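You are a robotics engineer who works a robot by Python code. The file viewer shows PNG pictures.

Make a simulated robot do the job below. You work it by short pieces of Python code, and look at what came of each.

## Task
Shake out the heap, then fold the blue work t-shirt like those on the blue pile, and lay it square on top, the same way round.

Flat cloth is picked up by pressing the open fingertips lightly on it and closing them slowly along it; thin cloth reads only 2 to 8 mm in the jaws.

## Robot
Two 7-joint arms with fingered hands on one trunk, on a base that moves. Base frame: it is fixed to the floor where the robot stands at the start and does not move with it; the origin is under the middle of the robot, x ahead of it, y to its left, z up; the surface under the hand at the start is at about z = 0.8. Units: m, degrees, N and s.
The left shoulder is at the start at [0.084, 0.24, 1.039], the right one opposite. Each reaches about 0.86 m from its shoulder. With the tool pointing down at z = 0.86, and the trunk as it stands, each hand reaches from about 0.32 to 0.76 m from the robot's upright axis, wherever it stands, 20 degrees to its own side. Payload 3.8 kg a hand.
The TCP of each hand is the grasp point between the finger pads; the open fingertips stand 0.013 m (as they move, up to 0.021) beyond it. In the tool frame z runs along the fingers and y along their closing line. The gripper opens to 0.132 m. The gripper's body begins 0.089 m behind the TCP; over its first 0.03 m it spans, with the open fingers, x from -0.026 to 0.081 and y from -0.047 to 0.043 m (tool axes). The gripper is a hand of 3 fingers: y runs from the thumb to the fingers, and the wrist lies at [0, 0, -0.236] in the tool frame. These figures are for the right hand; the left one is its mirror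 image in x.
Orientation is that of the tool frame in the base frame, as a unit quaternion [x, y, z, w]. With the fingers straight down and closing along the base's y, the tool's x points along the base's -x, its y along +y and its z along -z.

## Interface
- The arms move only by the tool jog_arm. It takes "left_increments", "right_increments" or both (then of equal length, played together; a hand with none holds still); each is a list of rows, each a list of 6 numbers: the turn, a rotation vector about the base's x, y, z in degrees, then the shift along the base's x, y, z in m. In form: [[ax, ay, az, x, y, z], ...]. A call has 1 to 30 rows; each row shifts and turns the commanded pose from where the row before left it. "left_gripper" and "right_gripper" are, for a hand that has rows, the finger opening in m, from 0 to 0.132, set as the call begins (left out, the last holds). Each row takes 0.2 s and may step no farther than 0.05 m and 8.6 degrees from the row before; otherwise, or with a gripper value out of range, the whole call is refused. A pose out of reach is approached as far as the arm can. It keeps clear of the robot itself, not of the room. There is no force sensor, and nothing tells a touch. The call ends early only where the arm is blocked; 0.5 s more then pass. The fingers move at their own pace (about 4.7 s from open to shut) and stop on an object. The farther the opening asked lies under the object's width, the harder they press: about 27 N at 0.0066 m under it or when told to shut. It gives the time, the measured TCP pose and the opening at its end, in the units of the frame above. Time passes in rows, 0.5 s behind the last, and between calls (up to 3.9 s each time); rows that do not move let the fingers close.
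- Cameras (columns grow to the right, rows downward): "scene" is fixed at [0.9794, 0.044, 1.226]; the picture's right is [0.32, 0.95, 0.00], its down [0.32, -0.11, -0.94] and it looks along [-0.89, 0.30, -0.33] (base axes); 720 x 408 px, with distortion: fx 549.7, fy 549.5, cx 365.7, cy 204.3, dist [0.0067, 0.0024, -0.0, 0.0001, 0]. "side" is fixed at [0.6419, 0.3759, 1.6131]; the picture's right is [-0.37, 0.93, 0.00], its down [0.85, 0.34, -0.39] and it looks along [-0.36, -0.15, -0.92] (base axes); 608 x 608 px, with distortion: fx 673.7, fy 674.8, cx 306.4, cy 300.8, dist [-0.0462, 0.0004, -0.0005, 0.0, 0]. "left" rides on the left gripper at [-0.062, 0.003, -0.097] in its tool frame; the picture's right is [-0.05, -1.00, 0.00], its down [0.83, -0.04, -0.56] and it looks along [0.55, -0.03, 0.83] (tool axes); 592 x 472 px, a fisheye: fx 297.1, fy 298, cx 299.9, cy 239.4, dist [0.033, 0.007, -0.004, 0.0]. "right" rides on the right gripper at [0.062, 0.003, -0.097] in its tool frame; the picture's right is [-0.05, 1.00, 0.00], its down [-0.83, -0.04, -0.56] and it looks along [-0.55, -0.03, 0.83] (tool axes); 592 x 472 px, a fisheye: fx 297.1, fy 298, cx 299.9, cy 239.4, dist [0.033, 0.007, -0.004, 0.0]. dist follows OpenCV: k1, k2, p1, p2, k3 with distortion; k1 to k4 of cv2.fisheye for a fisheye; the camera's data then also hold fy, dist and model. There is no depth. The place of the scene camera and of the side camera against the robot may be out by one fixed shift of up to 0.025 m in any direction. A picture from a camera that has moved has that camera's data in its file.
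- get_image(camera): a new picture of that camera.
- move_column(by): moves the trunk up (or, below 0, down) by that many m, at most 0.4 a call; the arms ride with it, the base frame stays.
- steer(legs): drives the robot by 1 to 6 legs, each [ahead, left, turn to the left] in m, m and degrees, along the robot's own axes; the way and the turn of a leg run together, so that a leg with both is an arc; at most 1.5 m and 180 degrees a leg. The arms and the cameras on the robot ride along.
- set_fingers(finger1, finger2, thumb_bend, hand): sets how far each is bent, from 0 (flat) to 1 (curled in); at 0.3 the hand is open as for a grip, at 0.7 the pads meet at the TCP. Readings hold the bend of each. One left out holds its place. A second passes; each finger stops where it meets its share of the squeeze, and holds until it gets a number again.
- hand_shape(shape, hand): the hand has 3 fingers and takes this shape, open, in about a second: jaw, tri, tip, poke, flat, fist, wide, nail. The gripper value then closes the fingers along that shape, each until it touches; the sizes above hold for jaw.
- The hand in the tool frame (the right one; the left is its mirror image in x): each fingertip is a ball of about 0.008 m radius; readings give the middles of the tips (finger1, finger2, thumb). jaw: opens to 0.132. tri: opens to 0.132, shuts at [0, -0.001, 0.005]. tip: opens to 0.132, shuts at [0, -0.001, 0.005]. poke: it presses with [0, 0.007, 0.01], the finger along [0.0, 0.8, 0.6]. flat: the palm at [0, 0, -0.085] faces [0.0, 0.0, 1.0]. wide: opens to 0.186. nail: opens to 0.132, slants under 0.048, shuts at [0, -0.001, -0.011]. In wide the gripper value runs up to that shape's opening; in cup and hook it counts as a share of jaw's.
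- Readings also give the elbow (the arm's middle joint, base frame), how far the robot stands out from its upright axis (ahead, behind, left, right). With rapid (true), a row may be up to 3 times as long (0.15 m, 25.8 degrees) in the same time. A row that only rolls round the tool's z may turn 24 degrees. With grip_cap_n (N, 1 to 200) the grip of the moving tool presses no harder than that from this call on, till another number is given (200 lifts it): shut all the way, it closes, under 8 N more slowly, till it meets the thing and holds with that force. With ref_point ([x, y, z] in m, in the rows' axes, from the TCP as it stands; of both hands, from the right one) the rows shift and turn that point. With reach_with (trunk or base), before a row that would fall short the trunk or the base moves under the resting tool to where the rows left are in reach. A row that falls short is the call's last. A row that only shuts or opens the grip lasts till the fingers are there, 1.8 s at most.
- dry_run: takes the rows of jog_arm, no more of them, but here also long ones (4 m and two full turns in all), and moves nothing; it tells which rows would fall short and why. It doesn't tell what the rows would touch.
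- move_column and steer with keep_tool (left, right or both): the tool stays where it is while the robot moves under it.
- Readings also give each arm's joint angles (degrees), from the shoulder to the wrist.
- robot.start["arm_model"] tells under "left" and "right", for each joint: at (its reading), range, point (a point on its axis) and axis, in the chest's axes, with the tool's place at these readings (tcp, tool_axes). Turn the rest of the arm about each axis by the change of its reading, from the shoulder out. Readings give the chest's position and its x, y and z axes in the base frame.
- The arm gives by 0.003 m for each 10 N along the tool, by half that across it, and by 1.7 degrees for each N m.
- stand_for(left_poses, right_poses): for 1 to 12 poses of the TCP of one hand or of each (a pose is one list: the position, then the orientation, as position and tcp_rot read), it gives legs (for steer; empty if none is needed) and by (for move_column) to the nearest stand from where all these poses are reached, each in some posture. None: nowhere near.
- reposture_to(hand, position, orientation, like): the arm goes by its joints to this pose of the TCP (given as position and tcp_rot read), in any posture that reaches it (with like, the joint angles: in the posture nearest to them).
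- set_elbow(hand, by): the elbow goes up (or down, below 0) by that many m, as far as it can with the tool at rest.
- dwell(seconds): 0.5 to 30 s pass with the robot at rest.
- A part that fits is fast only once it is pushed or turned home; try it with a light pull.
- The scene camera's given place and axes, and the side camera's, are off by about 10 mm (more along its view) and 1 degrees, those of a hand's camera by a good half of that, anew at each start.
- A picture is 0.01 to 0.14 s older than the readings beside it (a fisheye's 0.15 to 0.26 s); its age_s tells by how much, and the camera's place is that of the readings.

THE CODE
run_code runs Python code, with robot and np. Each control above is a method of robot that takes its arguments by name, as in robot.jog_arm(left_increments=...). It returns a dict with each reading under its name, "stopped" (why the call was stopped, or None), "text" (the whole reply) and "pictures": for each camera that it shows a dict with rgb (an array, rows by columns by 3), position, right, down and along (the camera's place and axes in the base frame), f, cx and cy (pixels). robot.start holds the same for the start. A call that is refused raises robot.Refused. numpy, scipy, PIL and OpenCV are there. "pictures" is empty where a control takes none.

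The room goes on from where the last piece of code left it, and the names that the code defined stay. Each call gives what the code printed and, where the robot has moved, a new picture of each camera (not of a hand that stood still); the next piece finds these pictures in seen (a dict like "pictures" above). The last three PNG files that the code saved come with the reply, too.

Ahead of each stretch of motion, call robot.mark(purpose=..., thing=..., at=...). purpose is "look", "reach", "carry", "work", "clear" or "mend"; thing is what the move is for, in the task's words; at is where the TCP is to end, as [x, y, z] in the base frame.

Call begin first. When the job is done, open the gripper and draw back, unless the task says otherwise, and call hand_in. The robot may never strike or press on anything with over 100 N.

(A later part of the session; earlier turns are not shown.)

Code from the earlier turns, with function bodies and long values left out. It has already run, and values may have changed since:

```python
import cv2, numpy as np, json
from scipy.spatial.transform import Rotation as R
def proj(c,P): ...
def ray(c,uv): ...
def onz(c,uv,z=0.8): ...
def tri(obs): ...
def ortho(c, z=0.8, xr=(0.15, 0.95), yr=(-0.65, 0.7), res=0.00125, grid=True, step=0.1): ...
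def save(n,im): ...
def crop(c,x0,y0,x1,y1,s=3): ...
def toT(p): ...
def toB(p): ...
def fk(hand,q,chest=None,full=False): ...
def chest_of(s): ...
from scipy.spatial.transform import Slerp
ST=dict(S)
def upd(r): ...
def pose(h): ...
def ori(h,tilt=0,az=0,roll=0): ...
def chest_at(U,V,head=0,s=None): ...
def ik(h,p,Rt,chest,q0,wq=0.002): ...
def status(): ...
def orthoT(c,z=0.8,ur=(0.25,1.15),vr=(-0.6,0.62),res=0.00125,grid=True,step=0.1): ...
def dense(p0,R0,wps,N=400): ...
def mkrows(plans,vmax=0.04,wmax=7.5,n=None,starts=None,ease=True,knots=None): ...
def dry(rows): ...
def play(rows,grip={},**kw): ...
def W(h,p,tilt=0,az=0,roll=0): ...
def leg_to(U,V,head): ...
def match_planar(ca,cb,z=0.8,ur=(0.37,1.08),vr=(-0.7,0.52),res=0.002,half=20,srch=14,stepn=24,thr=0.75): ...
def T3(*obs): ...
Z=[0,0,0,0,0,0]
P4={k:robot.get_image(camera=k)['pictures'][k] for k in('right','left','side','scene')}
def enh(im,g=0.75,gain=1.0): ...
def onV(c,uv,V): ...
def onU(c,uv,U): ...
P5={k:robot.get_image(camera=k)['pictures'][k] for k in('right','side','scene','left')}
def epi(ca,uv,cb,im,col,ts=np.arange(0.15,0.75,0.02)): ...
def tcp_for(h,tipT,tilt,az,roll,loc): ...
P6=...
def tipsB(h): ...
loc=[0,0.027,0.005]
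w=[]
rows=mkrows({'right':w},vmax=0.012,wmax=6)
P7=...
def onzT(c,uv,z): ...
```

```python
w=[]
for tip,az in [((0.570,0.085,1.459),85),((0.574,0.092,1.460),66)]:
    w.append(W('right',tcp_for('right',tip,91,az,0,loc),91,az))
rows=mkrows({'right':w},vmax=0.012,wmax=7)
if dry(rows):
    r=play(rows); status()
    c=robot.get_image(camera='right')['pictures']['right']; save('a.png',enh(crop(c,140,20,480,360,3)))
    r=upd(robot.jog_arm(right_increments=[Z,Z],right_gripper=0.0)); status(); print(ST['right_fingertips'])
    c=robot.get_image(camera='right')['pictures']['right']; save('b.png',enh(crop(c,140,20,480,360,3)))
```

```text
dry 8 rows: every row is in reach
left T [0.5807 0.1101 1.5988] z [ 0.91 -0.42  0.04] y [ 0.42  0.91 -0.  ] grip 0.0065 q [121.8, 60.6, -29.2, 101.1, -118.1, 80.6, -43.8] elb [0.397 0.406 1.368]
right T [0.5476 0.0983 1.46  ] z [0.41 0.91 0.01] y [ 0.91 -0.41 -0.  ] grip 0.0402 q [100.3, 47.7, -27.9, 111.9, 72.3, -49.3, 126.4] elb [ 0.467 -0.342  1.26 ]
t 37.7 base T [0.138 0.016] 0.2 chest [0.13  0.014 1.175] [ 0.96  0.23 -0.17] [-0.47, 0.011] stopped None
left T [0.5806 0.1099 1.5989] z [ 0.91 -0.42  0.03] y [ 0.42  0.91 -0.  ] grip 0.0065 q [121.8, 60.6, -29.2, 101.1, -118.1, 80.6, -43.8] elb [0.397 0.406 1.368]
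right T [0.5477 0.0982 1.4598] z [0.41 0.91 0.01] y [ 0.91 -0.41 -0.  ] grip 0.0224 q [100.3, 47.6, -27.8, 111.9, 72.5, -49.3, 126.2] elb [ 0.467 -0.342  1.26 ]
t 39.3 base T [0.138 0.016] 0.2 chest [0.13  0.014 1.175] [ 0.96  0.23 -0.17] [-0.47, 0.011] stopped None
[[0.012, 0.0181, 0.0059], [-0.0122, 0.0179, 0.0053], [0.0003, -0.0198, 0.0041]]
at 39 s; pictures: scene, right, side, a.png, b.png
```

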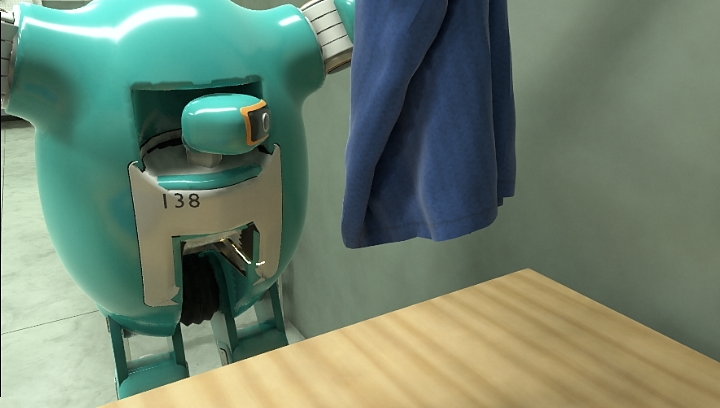

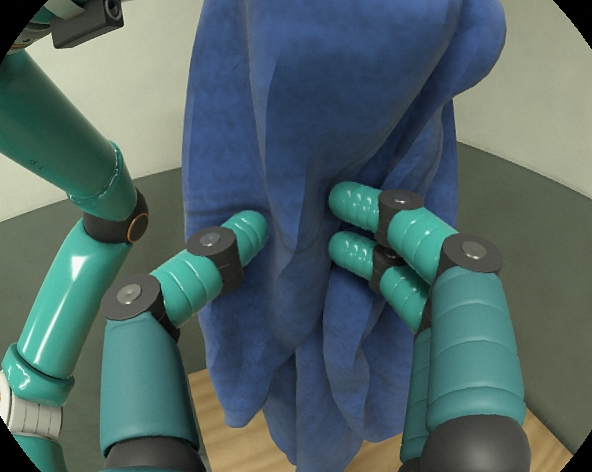

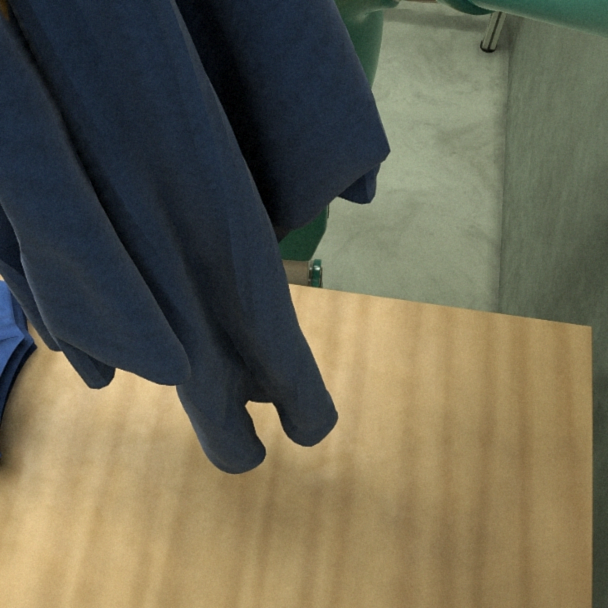

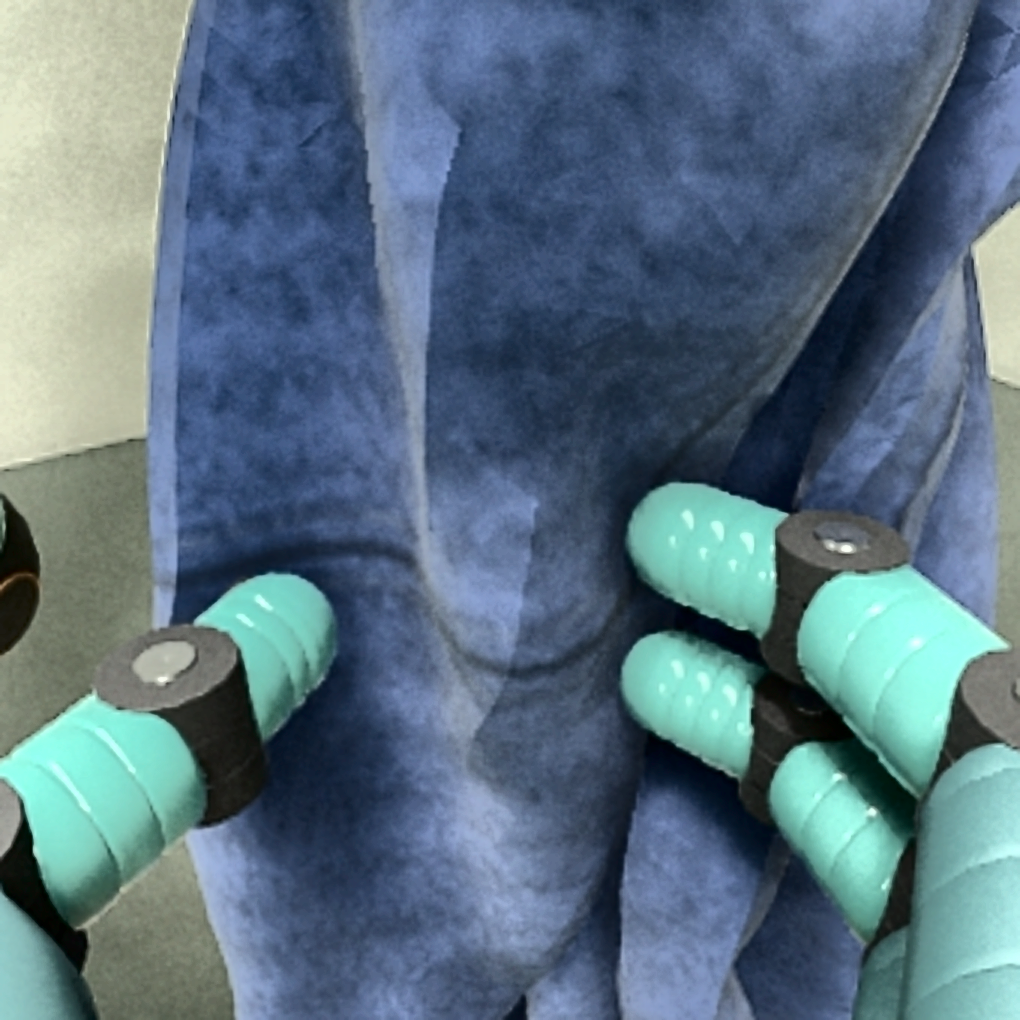

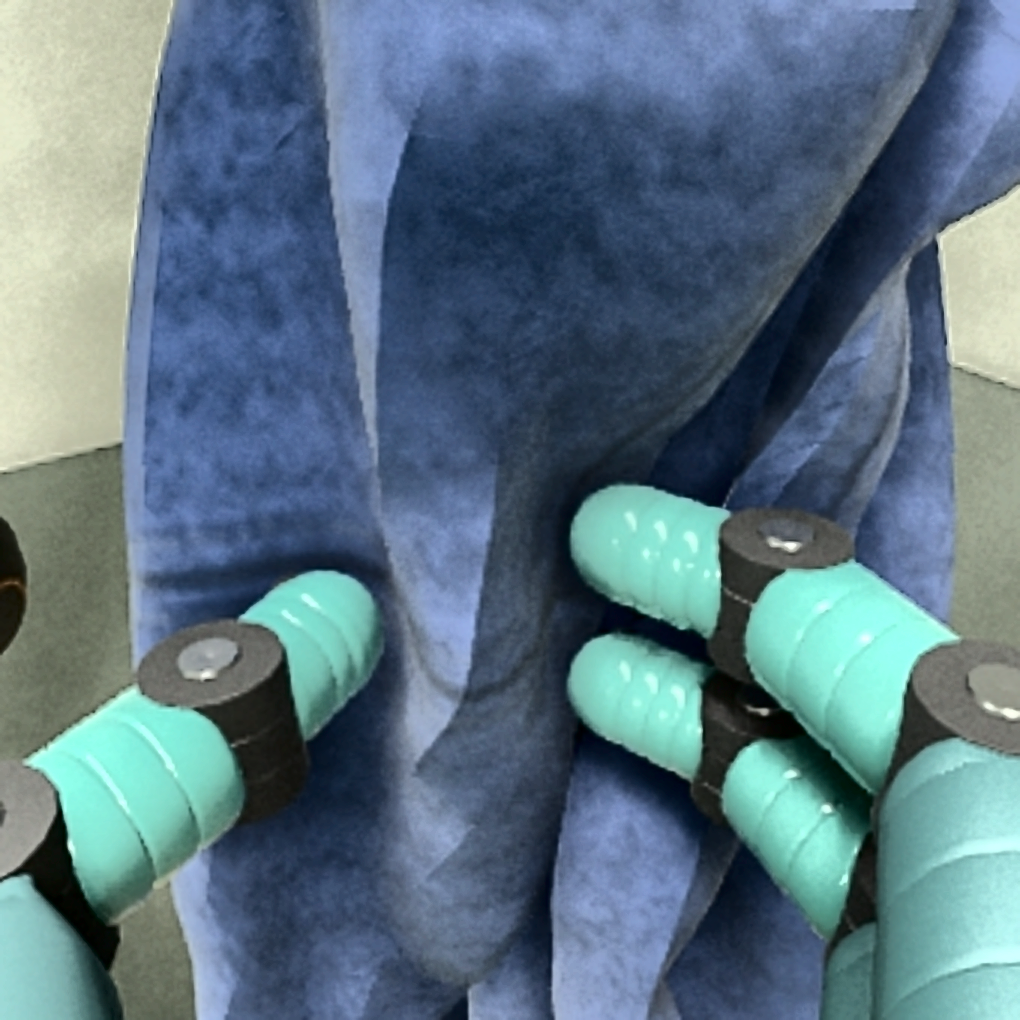

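```python
r=upd(robot.dwell(seconds=0.5)); print(ST['right_grip_width'],ST['right_fingertips'])
pl={'left':[W('left',(0.58,0.10,1.585),90,-27),W('left',(0.585,0.07,1.54),85,-35)],
    'right':[W('right',(0.555,0.0,1.50),91,56),W('right',(0.59,-0.07,1.63),95,42)]}
rows=mkrows(pl,vmax=0.03)
if ST['right_grip_width']<0.012 and dry(rows):
    robot.mark(purpose='work',thing='blue work t-shirt: draw one shoulder out',at=toB((0.59,-0.07,1.63)).tolist())
    r=play(rows); status()
```

```text
0.0 [[0.0117, 0.0038, 0.0064], [-0.012, 0.003, 0.0061], [0.0003, -0.0088, 0.0049]]
dry 11 rows: every row is in reach
left T [0.5837 0.0674 1.5445] z [ 0.82 -0.57 -0.08] y [ 0.57  0.82 -0.01] grip 0.0062 q [116.2, 58.5, -27.2, 103.6, -110.3, 77.0, -45.6] elb [0.416 0.404 1.343]
right T [ 0.5896 -0.0659  1.6254] z [0.74 0.67 0.07] y [ 0.67 -0.74  0.01] grip 0.0 q [118.7, 61.0, -25.6, 91.1, 77.2, -65.4, 119.8] elb [ 0.406 -0.381  1.354]
t 45.1 base T [0.138 0.016] 0.2 chest [0.131 0.014 1.174] [ 0.96  0.23 -0.18] [-0.47, 0.011] stopped None
at 45 s; pictures: scene, right, left, side
```

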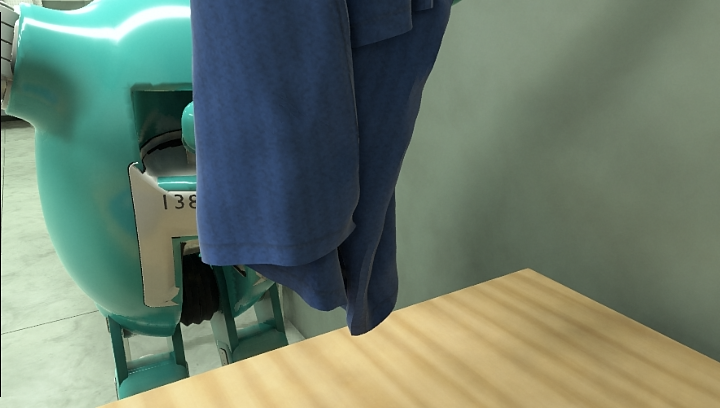

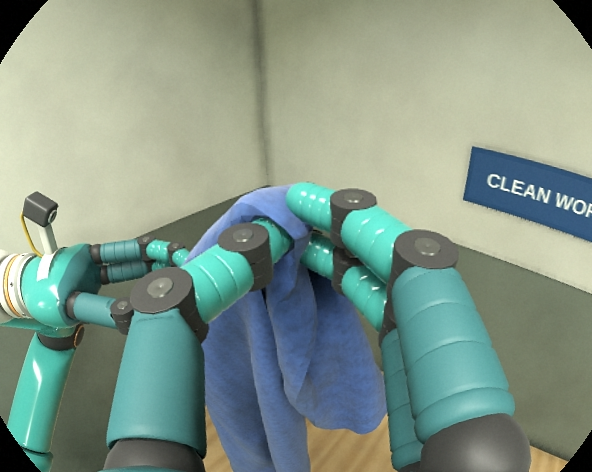

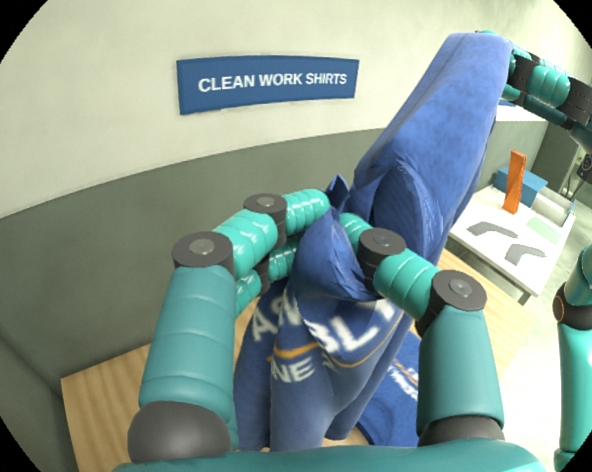

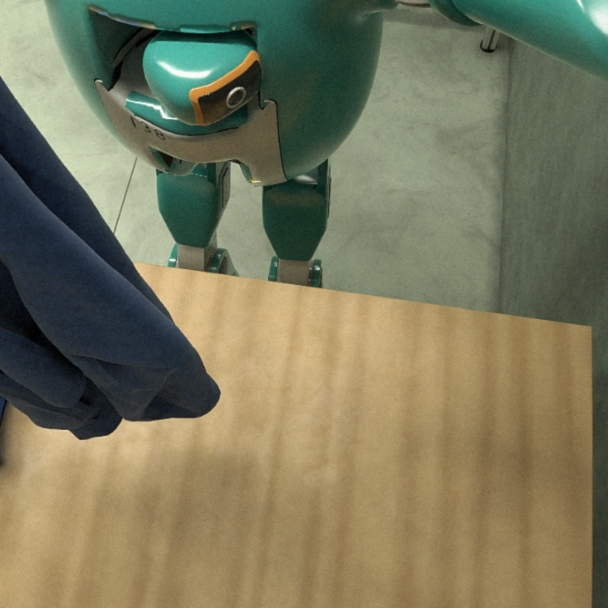

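```python
robot.mark(purpose='reach',thing='other shoulder of the blue work t-shirt',at=toB((0.58,0.0,1.28)).tolist())
d=toB([0,-0.006,0.004])
r=upd(robot.jog_arm(left_increments=[[0,0,0,*d],Z,Z,Z,Z],left_gripper=0.06)); status()
pl={'left':[W('left',(0.53,0.125,1.52),88,-40),W('left',(0.53,0.17,1.36),100,-58)]}
rows=mkrows(pl,vmax=0.035)
if dry(rows):
    r=play(rows); status()
```

```text
left T [0.5846 0.0635 1.544 ] z [ 0.82 -0.57 -0.09] y [ 0.57  0.82 -0.  ] grip 0.0602 q [116.7, 57.9, -27.7, 103.1, -110.3, 77.2, -46.1] elb [0.417 0.401 1.345]
right T [ 0.5897 -0.0708  1.6294] z [0.74 0.66 0.09] y [ 0.66 -0.75  0.  ] grip 0.0 q [118.6, 61.3, -25.2, 90.9, 77.0, -65.0, 120.1] elb [ 0.405 -0.383  1.354]
t 46.4 base T [0.138 0.016] 0.2 chest [0.131 0.014 1.174] [ 0.96  0.23 -0.18] [-0.47, 0.011] stopped None
dry 10 rows: every row is in reach
left T [0.5292 0.1704 1.3608] z [ 0.52 -0.83  0.18] y [0.85 0.53 0.  ] grip 0.0602 q [45.9, 55.9, 20.3, 132.9, -88.2, 50.0, -78.8] elb [0.341 0.501 1.06 ]
right T [ 0.5895 -0.0703  1.6295] z [0.74 0.66 0.09] y [ 0.66 -0.75  0.01] grip 0.0 q [118.5, 61.3, -25.2, 90.9, 77.0, -64.9, 120.1] elb [ 0.405 -0.383  1.354]
t 49.0 base T [0.138 0.016] 0.2 chest [0.131 0.014 1.175] [ 0.96  0.23 -0.18] [-0.47, 0.011] stopped None
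at 49 s; pictures: scene, right, left, side
```

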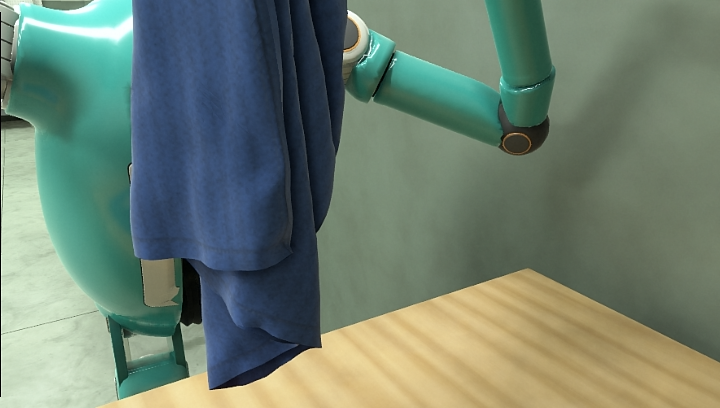

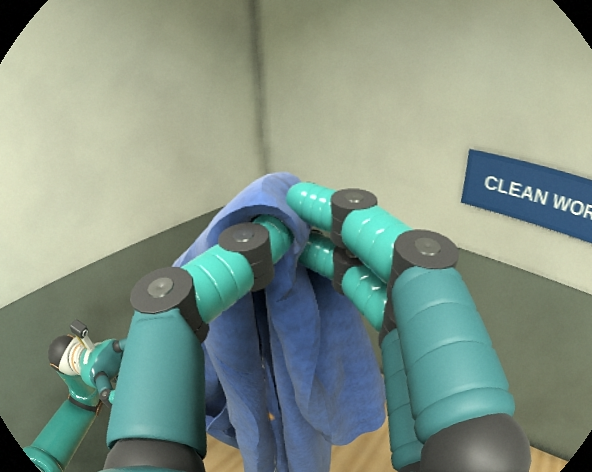

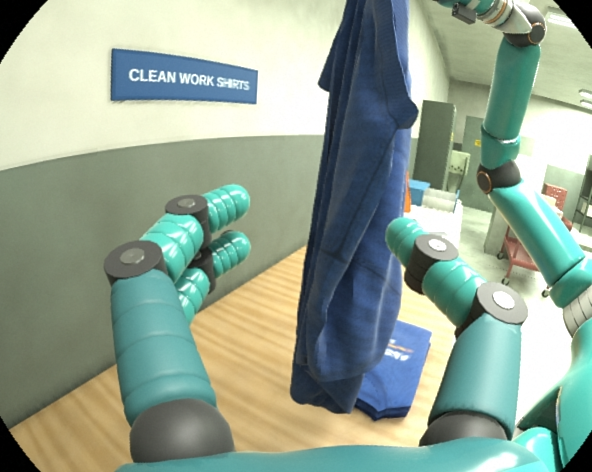

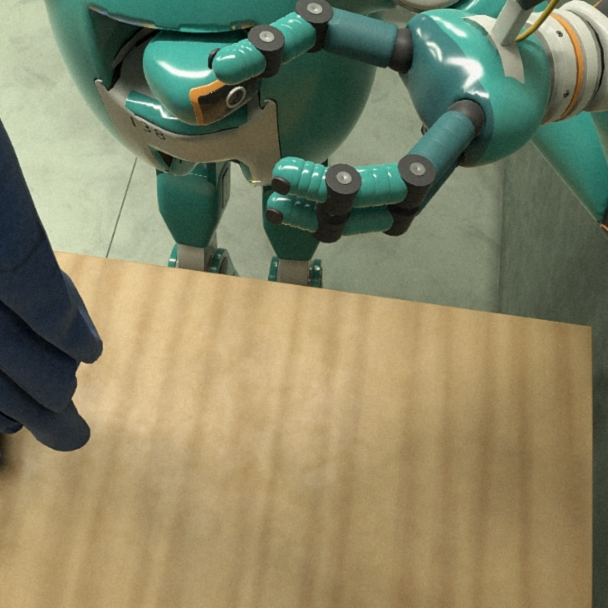

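```python
def pics(*ks): return {k:robot.get_image(camera=k)['pictures'][k] for k in ks}
P8=pics('left','scene','side','right')
save('a.png',enh(crop(P8['left'],270,60,440,420,4)))
save('b.png',enh(crop(P8['scene'],100,0,380,408,3)))
```

```text
at 52 s; pictures: a.png, b.png
```

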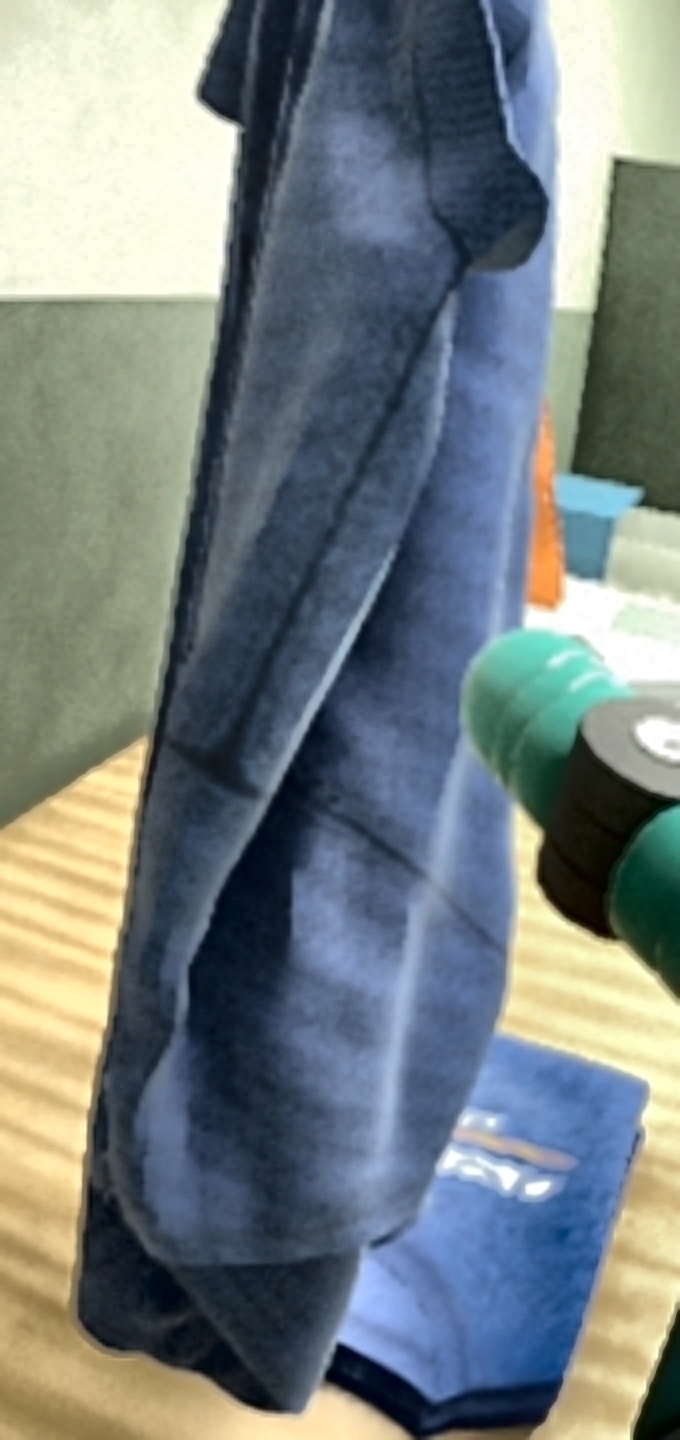

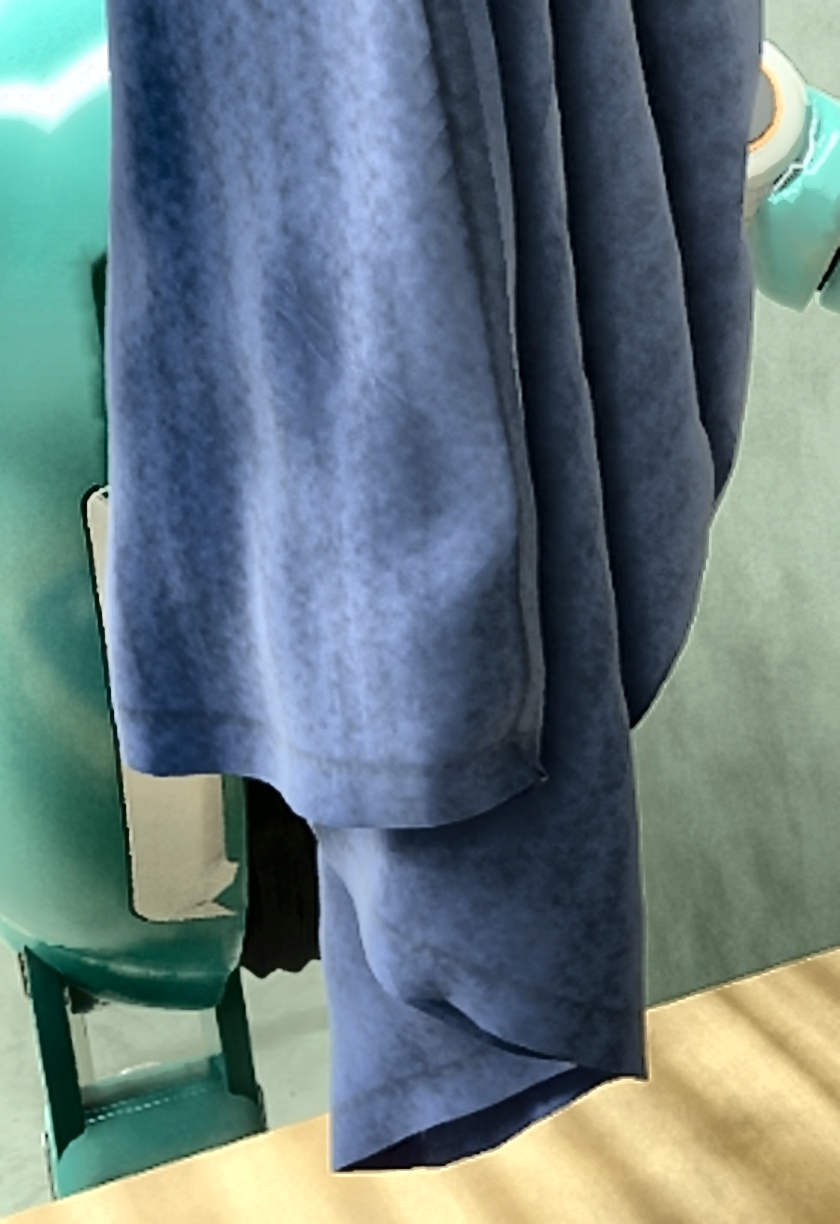

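```python
for V in(-0.06,-0.04,-0.02,0,0.02):
    p=onV(P8['left'],(327,253),V); print(p,proj(P8['scene'],toB(p)).round(0),proj(P8['side'],toB(p)).round(0), onV(P8['left'],(386,125),V))
```

```text
[ 0.6212 -0.06    1.2335] [230.  -4.] [-130.  347.] [ 0.5642 -0.06    1.4028]
[ 0.6122 -0.04    1.2441] [255. -22.] [-104.  332.] [ 0.5587 -0.04    1.403 ]
[ 0.6032 -0.02    1.2548] [278. -38.] [-77. 316.] [ 0.5532 -0.02    1.4032]
[0.5942 0.     1.2655] [300. -53.] [-48. 299.] [0.5477 0.     1.4034]
[0.5851 0.02   1.2762] [319. -67.] [-18. 282.] [0.5422 0.02   1.4036]
at 52 s; pictures: none, as the robot has not moved
```

```python
pl={'left':[W('left',(0.545,0.095,1.275),92,-62)]}
rows=mkrows(pl,vmax=0.025)
if dry(rows):
    r=play(rows,grip={'left':0.045}); status()
    P9=pics('left','scene','side')
    save('a.png',enh(crop(P9['left'],140,0,480,400,3)))
```

```text
dry 7 rows: every row is in reach
left T [0.5457 0.0949 1.2743] z [ 0.47 -0.88  0.03] y [ 0.88  0.47 -0.  ] grip 0.0446 q [46.4, 51.8, 3.2, 135.8, -98.4, 48.7, -78.9] elb [0.355 0.48  1.039]
right T [ 0.5895 -0.0703  1.6294] z [0.74 0.66 0.09] y [ 0.67 -0.75  0.01] grip 0.0 q [118.5, 61.3, -25.2, 90.9, 77.0, -64.9, 120.1] elb [ 0.405 -0.383  1.354]
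t 54.0 base T [0.138 0.016] 0.2 chest [0.131 0.014 1.175] [ 0.96  0.23 -0.18] [-0.47, 0.011] stopped None
at 54 s; pictures: scene, left, side, a.png
```

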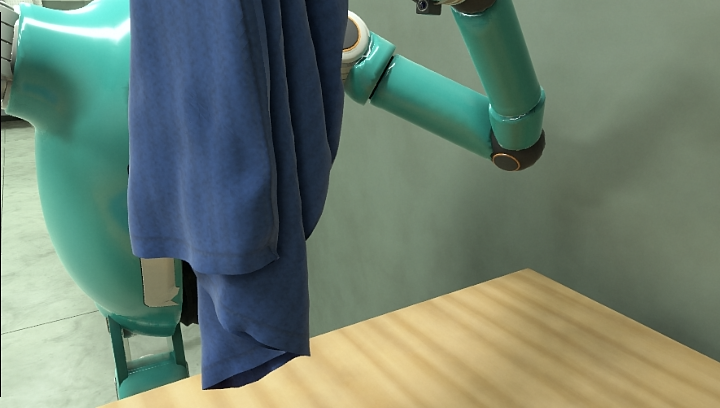

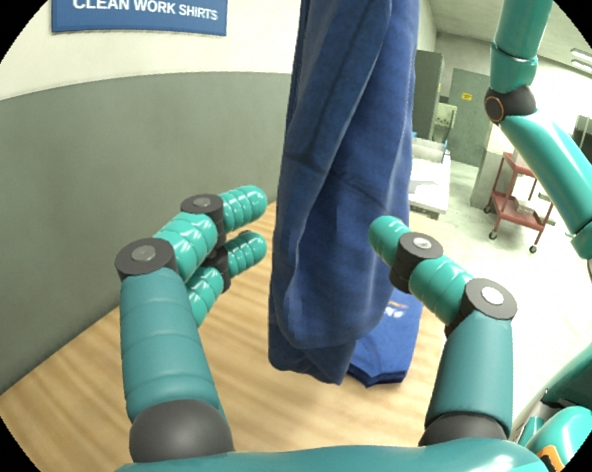

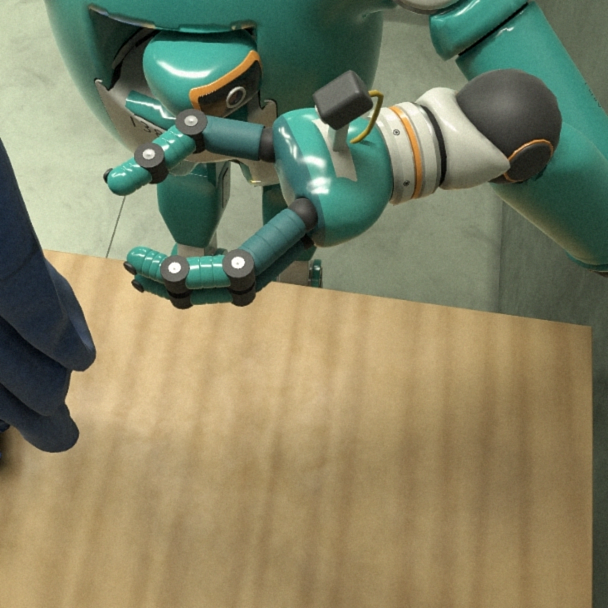

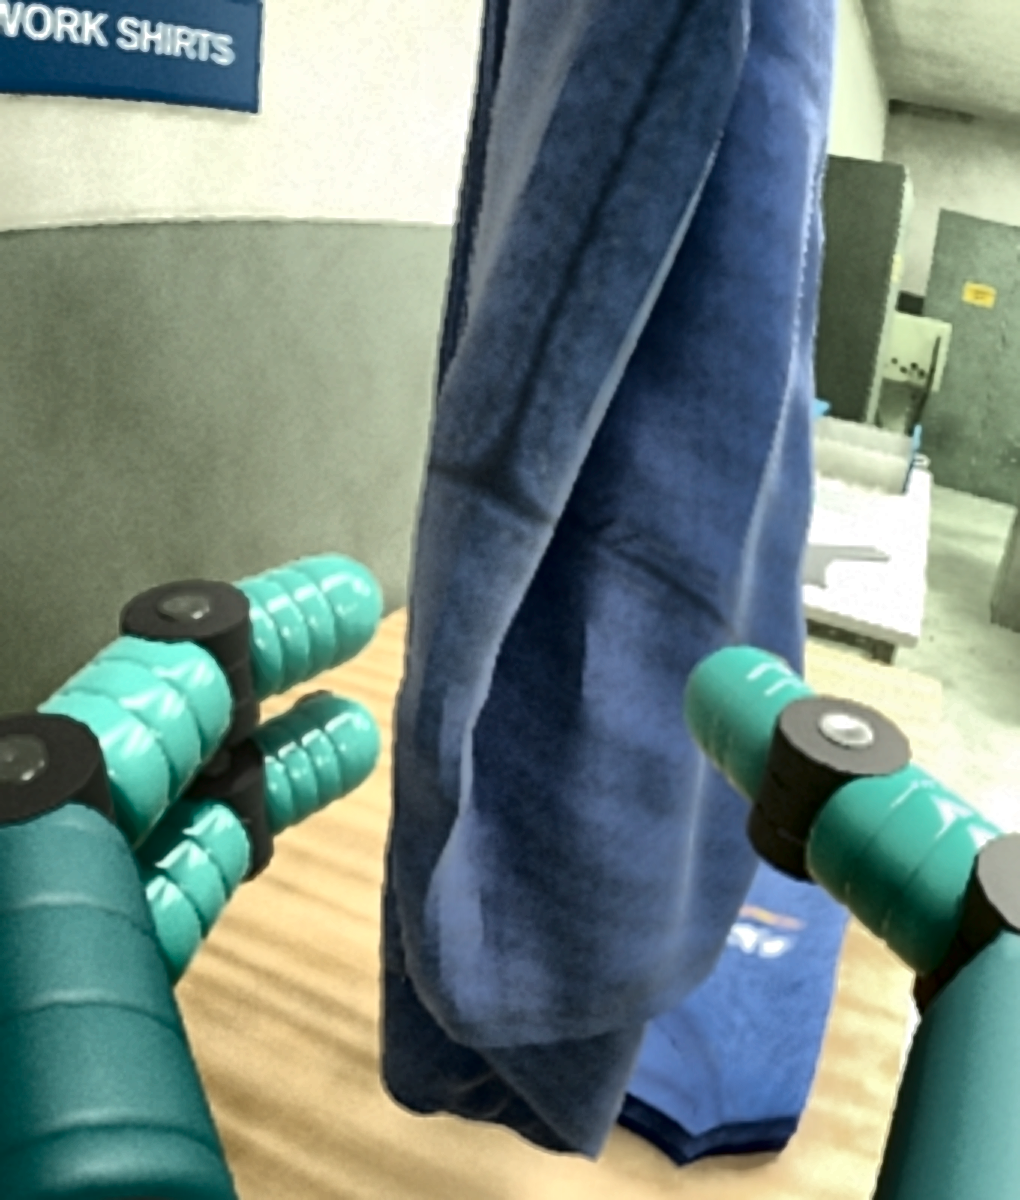

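```python
T3((P8['left'],(327,253)),(P9['left'],(306,161)))
T3((P8['left'],(334,259)),(P9['left'],(323,174)))
T3((P8['left'],(312,246)),(P9['left'],(283,156)))
T3((P8['left'],(376,279)),(P9['left'],(384,207)))
T3((P8['left'],(350,261)),(P9['left'],(342,178)))
save('a.png',enh(crop(P9['side'],0,150,180,400,4)))
p,_=tri([(P8['left'],(327,253)),(P9['left'],(306,161))]); print(proj(P9['side'],p), proj(P9['side'],tipsB('left')))
```

```text
[0.5796 0.0277 1.281 ] [0.0019 0.0019]
[0.5729 0.0202 1.2727] [0.0037 0.0037]
[0.6046 0.0124 1.2759] [0.0017 0.0017]
[0.5301 0.017  1.2617] [0.0023 0.0023]
[0.5621 0.0084 1.2689] [0.0018 0.0018]
[ -5.2704 271.4023] [[128.9068 278.3523]
 [138.9387 296.1624]
 [112.2794 196.5115]]
at 54 s; pictures: a.png
```

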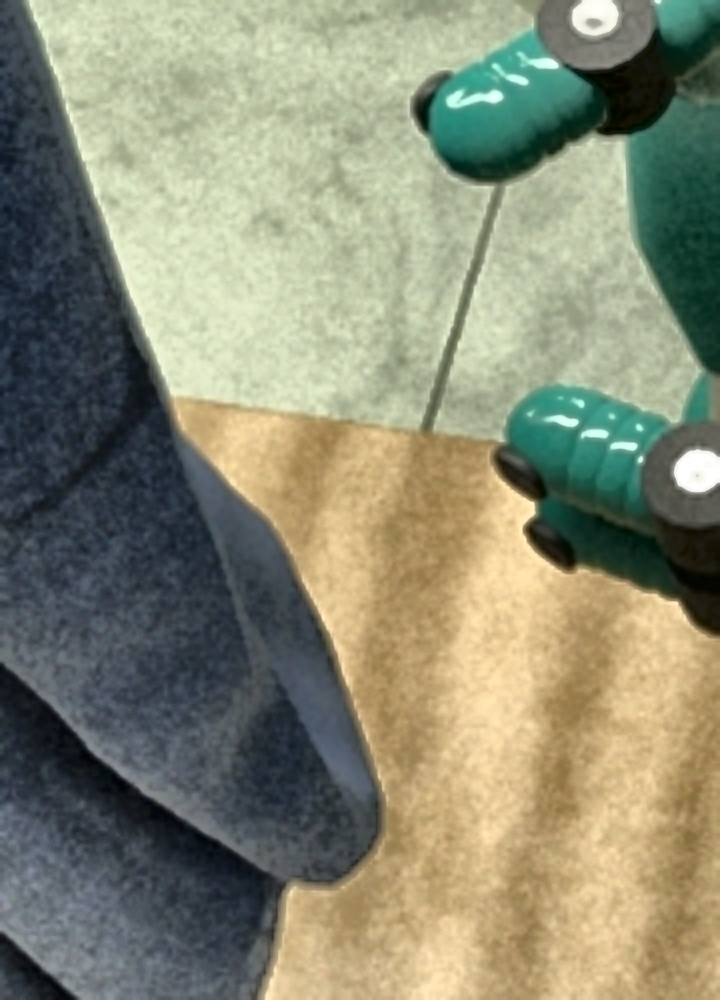

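```python
T3((P9['left'],(306,161)),(P9['side'],(26,270)))
pl={'left':[W('left',(0.578,0.015,1.285),91,-65)]}
rows=mkrows(pl,vmax=0.02)
if dry(rows):
    r=play(rows); status()
    c=pics('left')['left']; save('a.png',enh(crop(c,140,20,480,360,3)))
```

```text
[0.5737 0.0432 1.284 ] [0.004 0.004]
dry 7 rows: every row is in reach
left T [0.5773 0.0151 1.2851] z [ 0.42 -0.91  0.02] y [ 0.91  0.42 -0.  ] grip 0.0448 q [60.5, 43.5, -11.7, 127.6, -108.3, 48.6, -75.8] elb [0.42  0.421 1.059]
right T [ 0.5896 -0.0702  1.6292] z [0.74 0.66 0.08] y [ 0.67 -0.75  0.01] grip 0.0 q [118.5, 61.3, -25.2, 90.9, 77.0, -64.9, 120.1] elb [ 0.405 -0.383  1.354]
t 56.1 base T [0.138 0.016] 0.2 chest [0.131 0.014 1.175] [ 0.96  0.23 -0.18] [-0.47, 0.011] stopped None
at 56 s; pictures: scene, left, side, a.png
```

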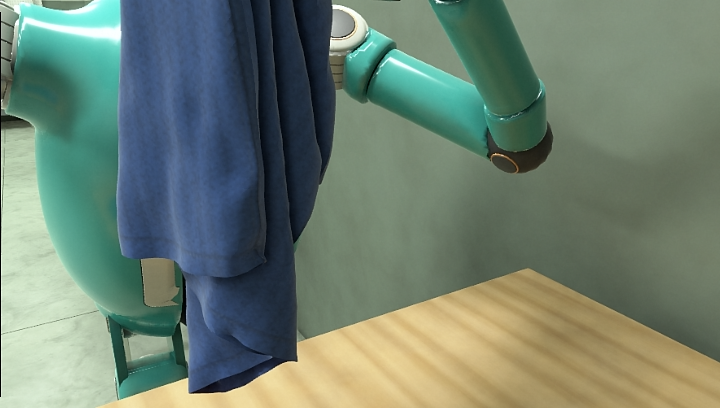

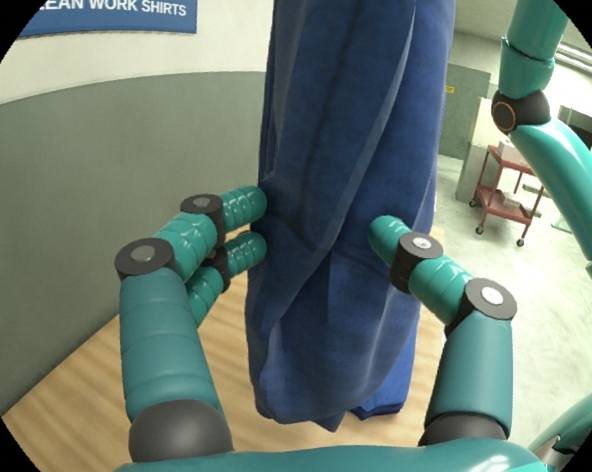

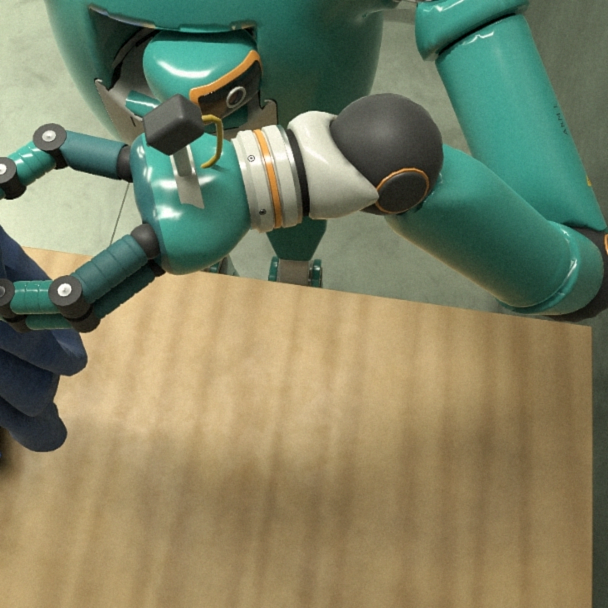

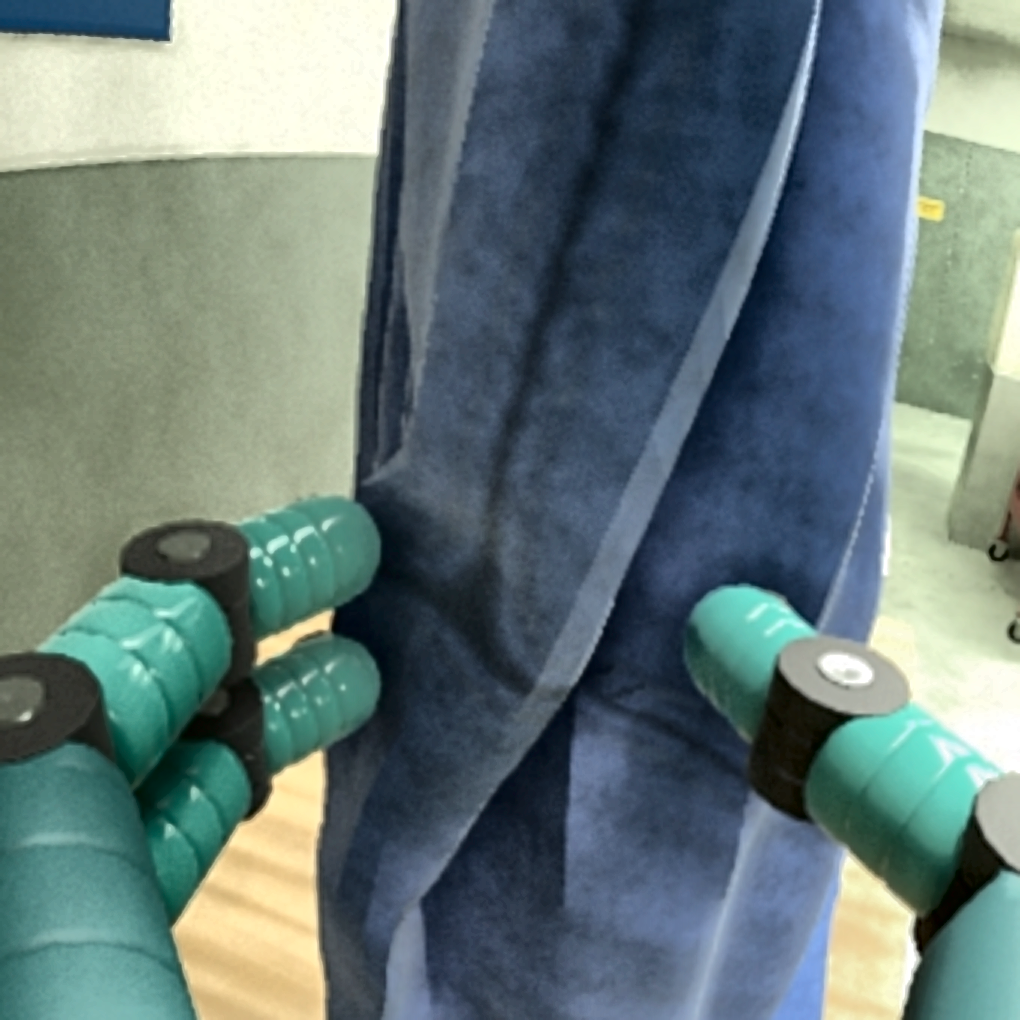

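```python
d=pose('left')[1].apply([0,0,0.0015])
r=upd(robot.jog_arm(left_increments=[[0,0,0,*d]]*5+[Z]*8,left_gripper=0.0)); status(); print(ST['left_fingertips'])
c=pics('left')['left']; save('a.png',enh(crop(c,140,20,480,360,3)))
```

```text
left T [0.5809 0.0085 1.2851] z [ 0.42 -0.91  0.02] y [ 0.91  0.42 -0.  ] grip 0.0 q [61.3, 42.6, -12.7, 126.9, -109.5, 48.6, -75.4] elb [0.423 0.416 1.06 ]
right T [ 0.5898 -0.0704  1.6291] z [0.74 0.66 0.08] y [ 0.67 -0.75  0.01] grip 0.0 q [118.4, 61.3, -25.2, 90.9, 77.0, -64.9, 120.1] elb [ 0.405 -0.383  1.354]
t 60.1 base T [0.138 0.016] 0.2 chest [0.131 0.014 1.175] [ 0.96  0.23 -0.18] [-0.47, 0.011] stopped None
[[-0.0113, 0.0045, 0.006], [0.0123, 0.0051, 0.0075], [-0.0006, -0.0064, 0.0043]]
at 60 s; pictures: scene, left, side, a.png
```

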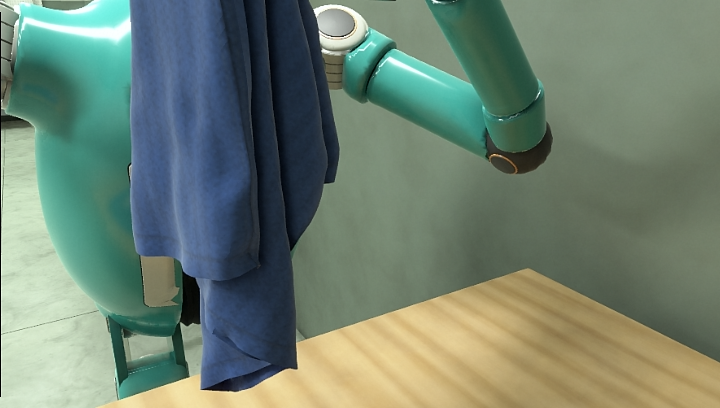

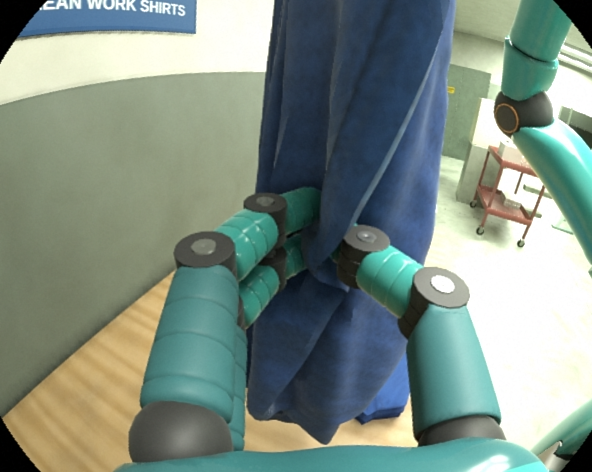

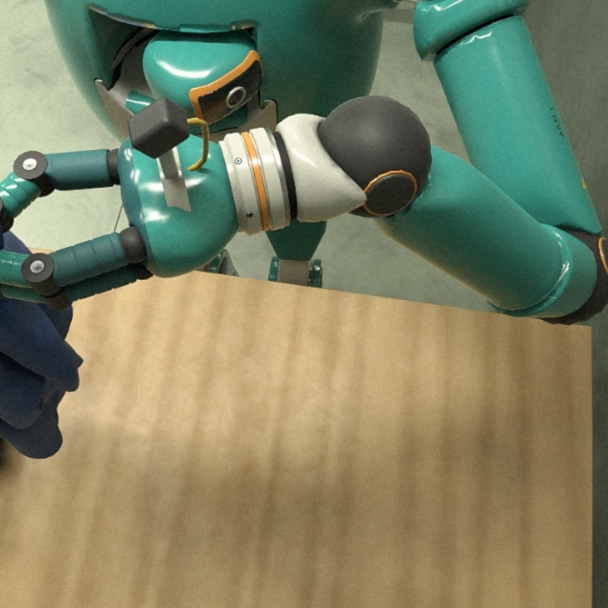

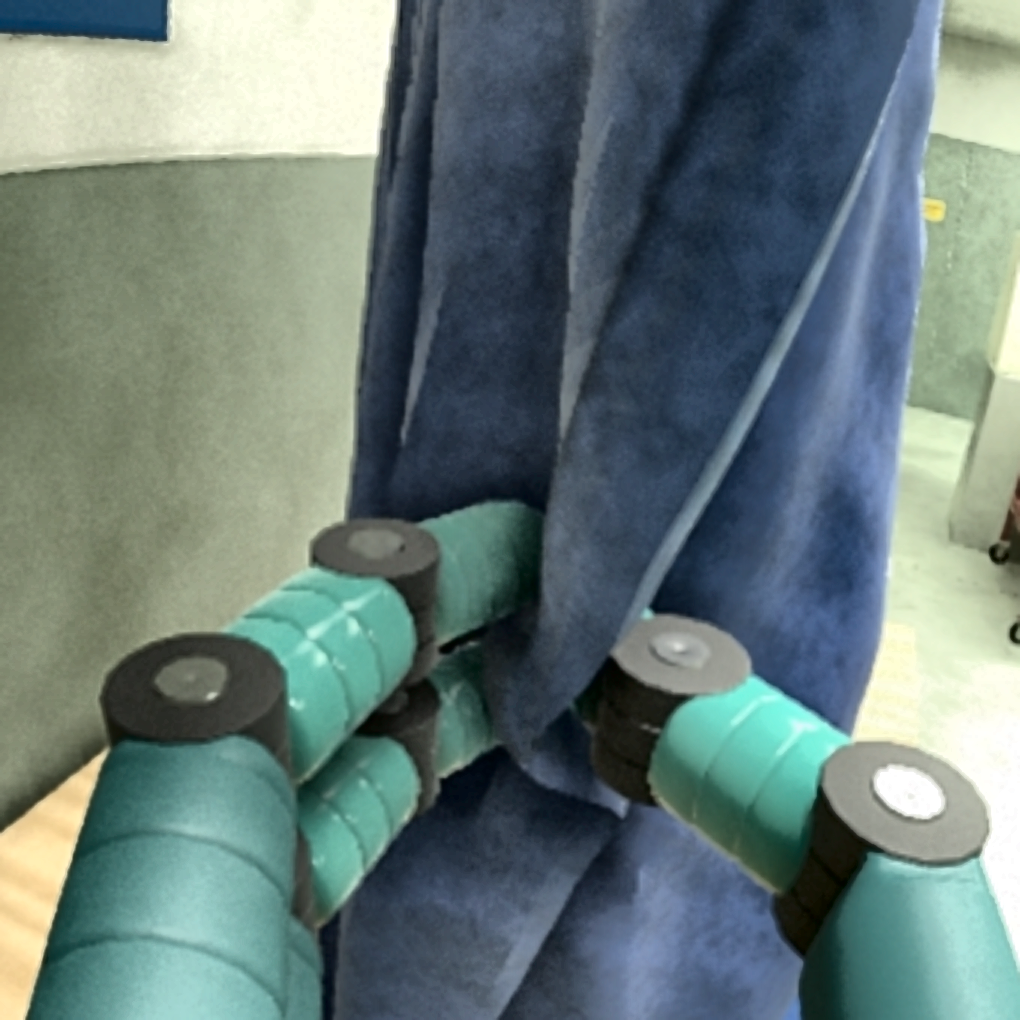

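```python
pL0=toT(pose('left')[0]);pR0=toT(pose('right')[0]); print(np.linalg.norm(pL0-pR0))
pL1=np.array([0.555,0.265,1.50]);pR1=np.array([0.615,-0.08,1.50])
d0=(pL0-pR0);d1=(pL1-pR1)
wl=[];wr=[]
SL=Slerp([0,1],R.concatenate([pose('left')[1],ori('left',72,-15,-35)]));SR=Slerp([0,1],R.concatenate([pose('right')[1],ori('right',72,30,35)]))
for s in(0.25,0.5,0.75,1):
    d=(1-s)*d0+s*d1; d=d/np.linalg.norm(d)*(0.35 if s==1 else 0.338)
    pr=pR0+(pR1-pR0)*s
    wl.append((toB(pr+d),SL(s)));wr.append((toB(pr),SR(s)))
rows=mkrows({'left':wl,'right':wr},vmax=0.038)
if dry(rows):
    robot.mark(purpose='work',thing='blue work t-shirt: spread it by the shoulders',at=toB(pL1).tolist())
    r=play(rows); status()
```

```text
0.3530481128684872
dry 12 rows: every row is in reach
left T [0.5553 0.2642 1.4996] z [ 0.92 -0.25 -0.31] y [0.38 0.75 0.55] grip 0.0 q [110.4, 79.5, -18.9, 106.3, -97.5, 96.9, -85.4] elb [0.337 0.495 1.328]
right T [ 0.6149 -0.0803  1.5004] z [ 0.83  0.48 -0.3 ] y [ 0.56 -0.63  0.54] grip 0.0 q [118.3, 64.3, -34.6, 98.7, 79.7, -81.8, 94.5] elb [ 0.398 -0.395  1.351]
t 63.8 base T [0.138 0.016] 0.2 chest [0.131 0.014 1.175] [ 0.96  0.23 -0.18] [-0.47, 0.011] stopped None
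at 64 s; pictures: scene, right, left, side
```

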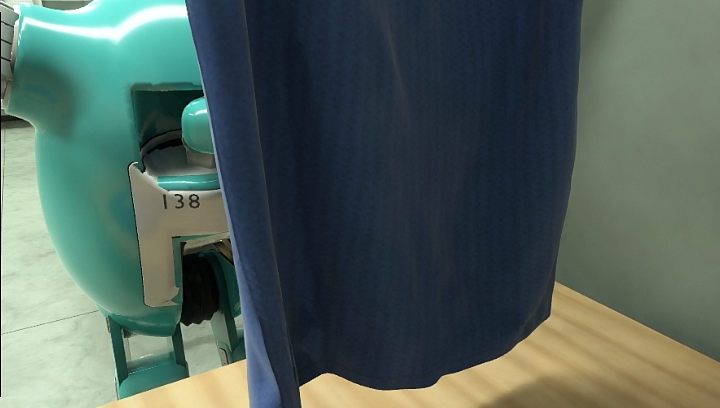

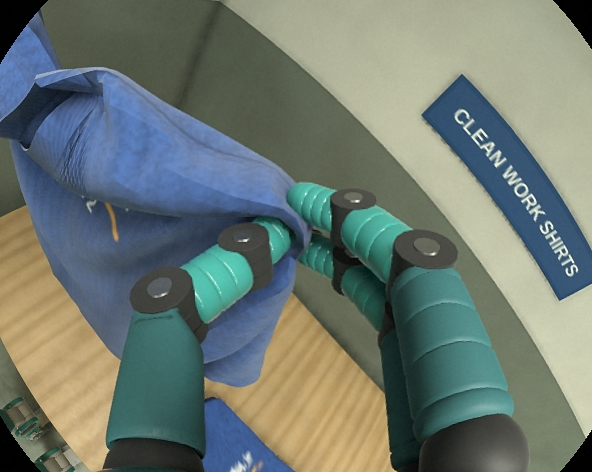

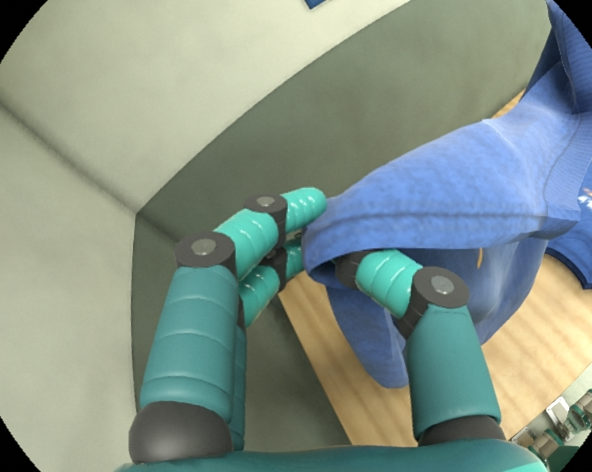

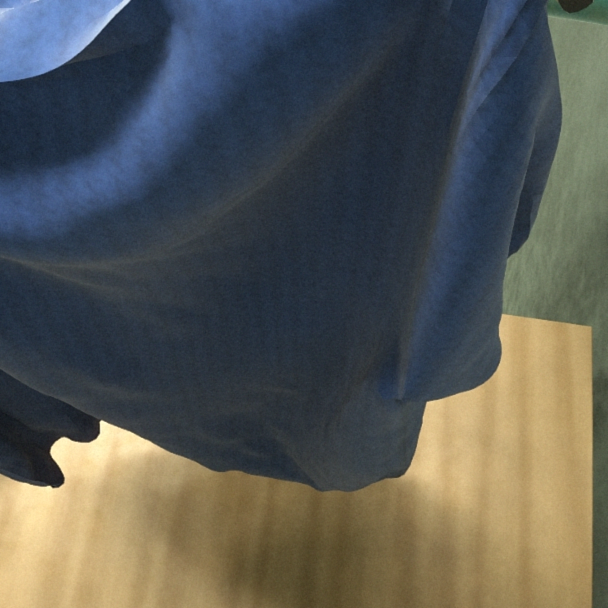

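```python
P10=pics('left','right','scene','side')
save('a.png',np.hstack([enh(P10['left']['rgb']),enh(P10['right']['rgb'])]))
save('b.png',enh(P10['scene']['rgb']));save('c.png',enh(P10['side']['rgb']))
for U in(0.55,0.6,0.65): print(onU(P10['scene'],[(400,389),(550,316),(300,385)],U))
```

```text
[[0.55   0.1253 0.8245]
 [0.55   0.3687 0.8408]
 [0.55   0.0044 0.8793]]
[[ 0.6     0.0887  0.873 ]
 [ 0.6     0.3028  0.8873]
 [ 0.6    -0.0176  0.9212]]
[[ 0.65    0.0522  0.9215]
 [ 0.65    0.2368  0.9338]
 [ 0.65   -0.0395  0.963 ]]
at 67 s; pictures: a.png, b.png, c.png
```

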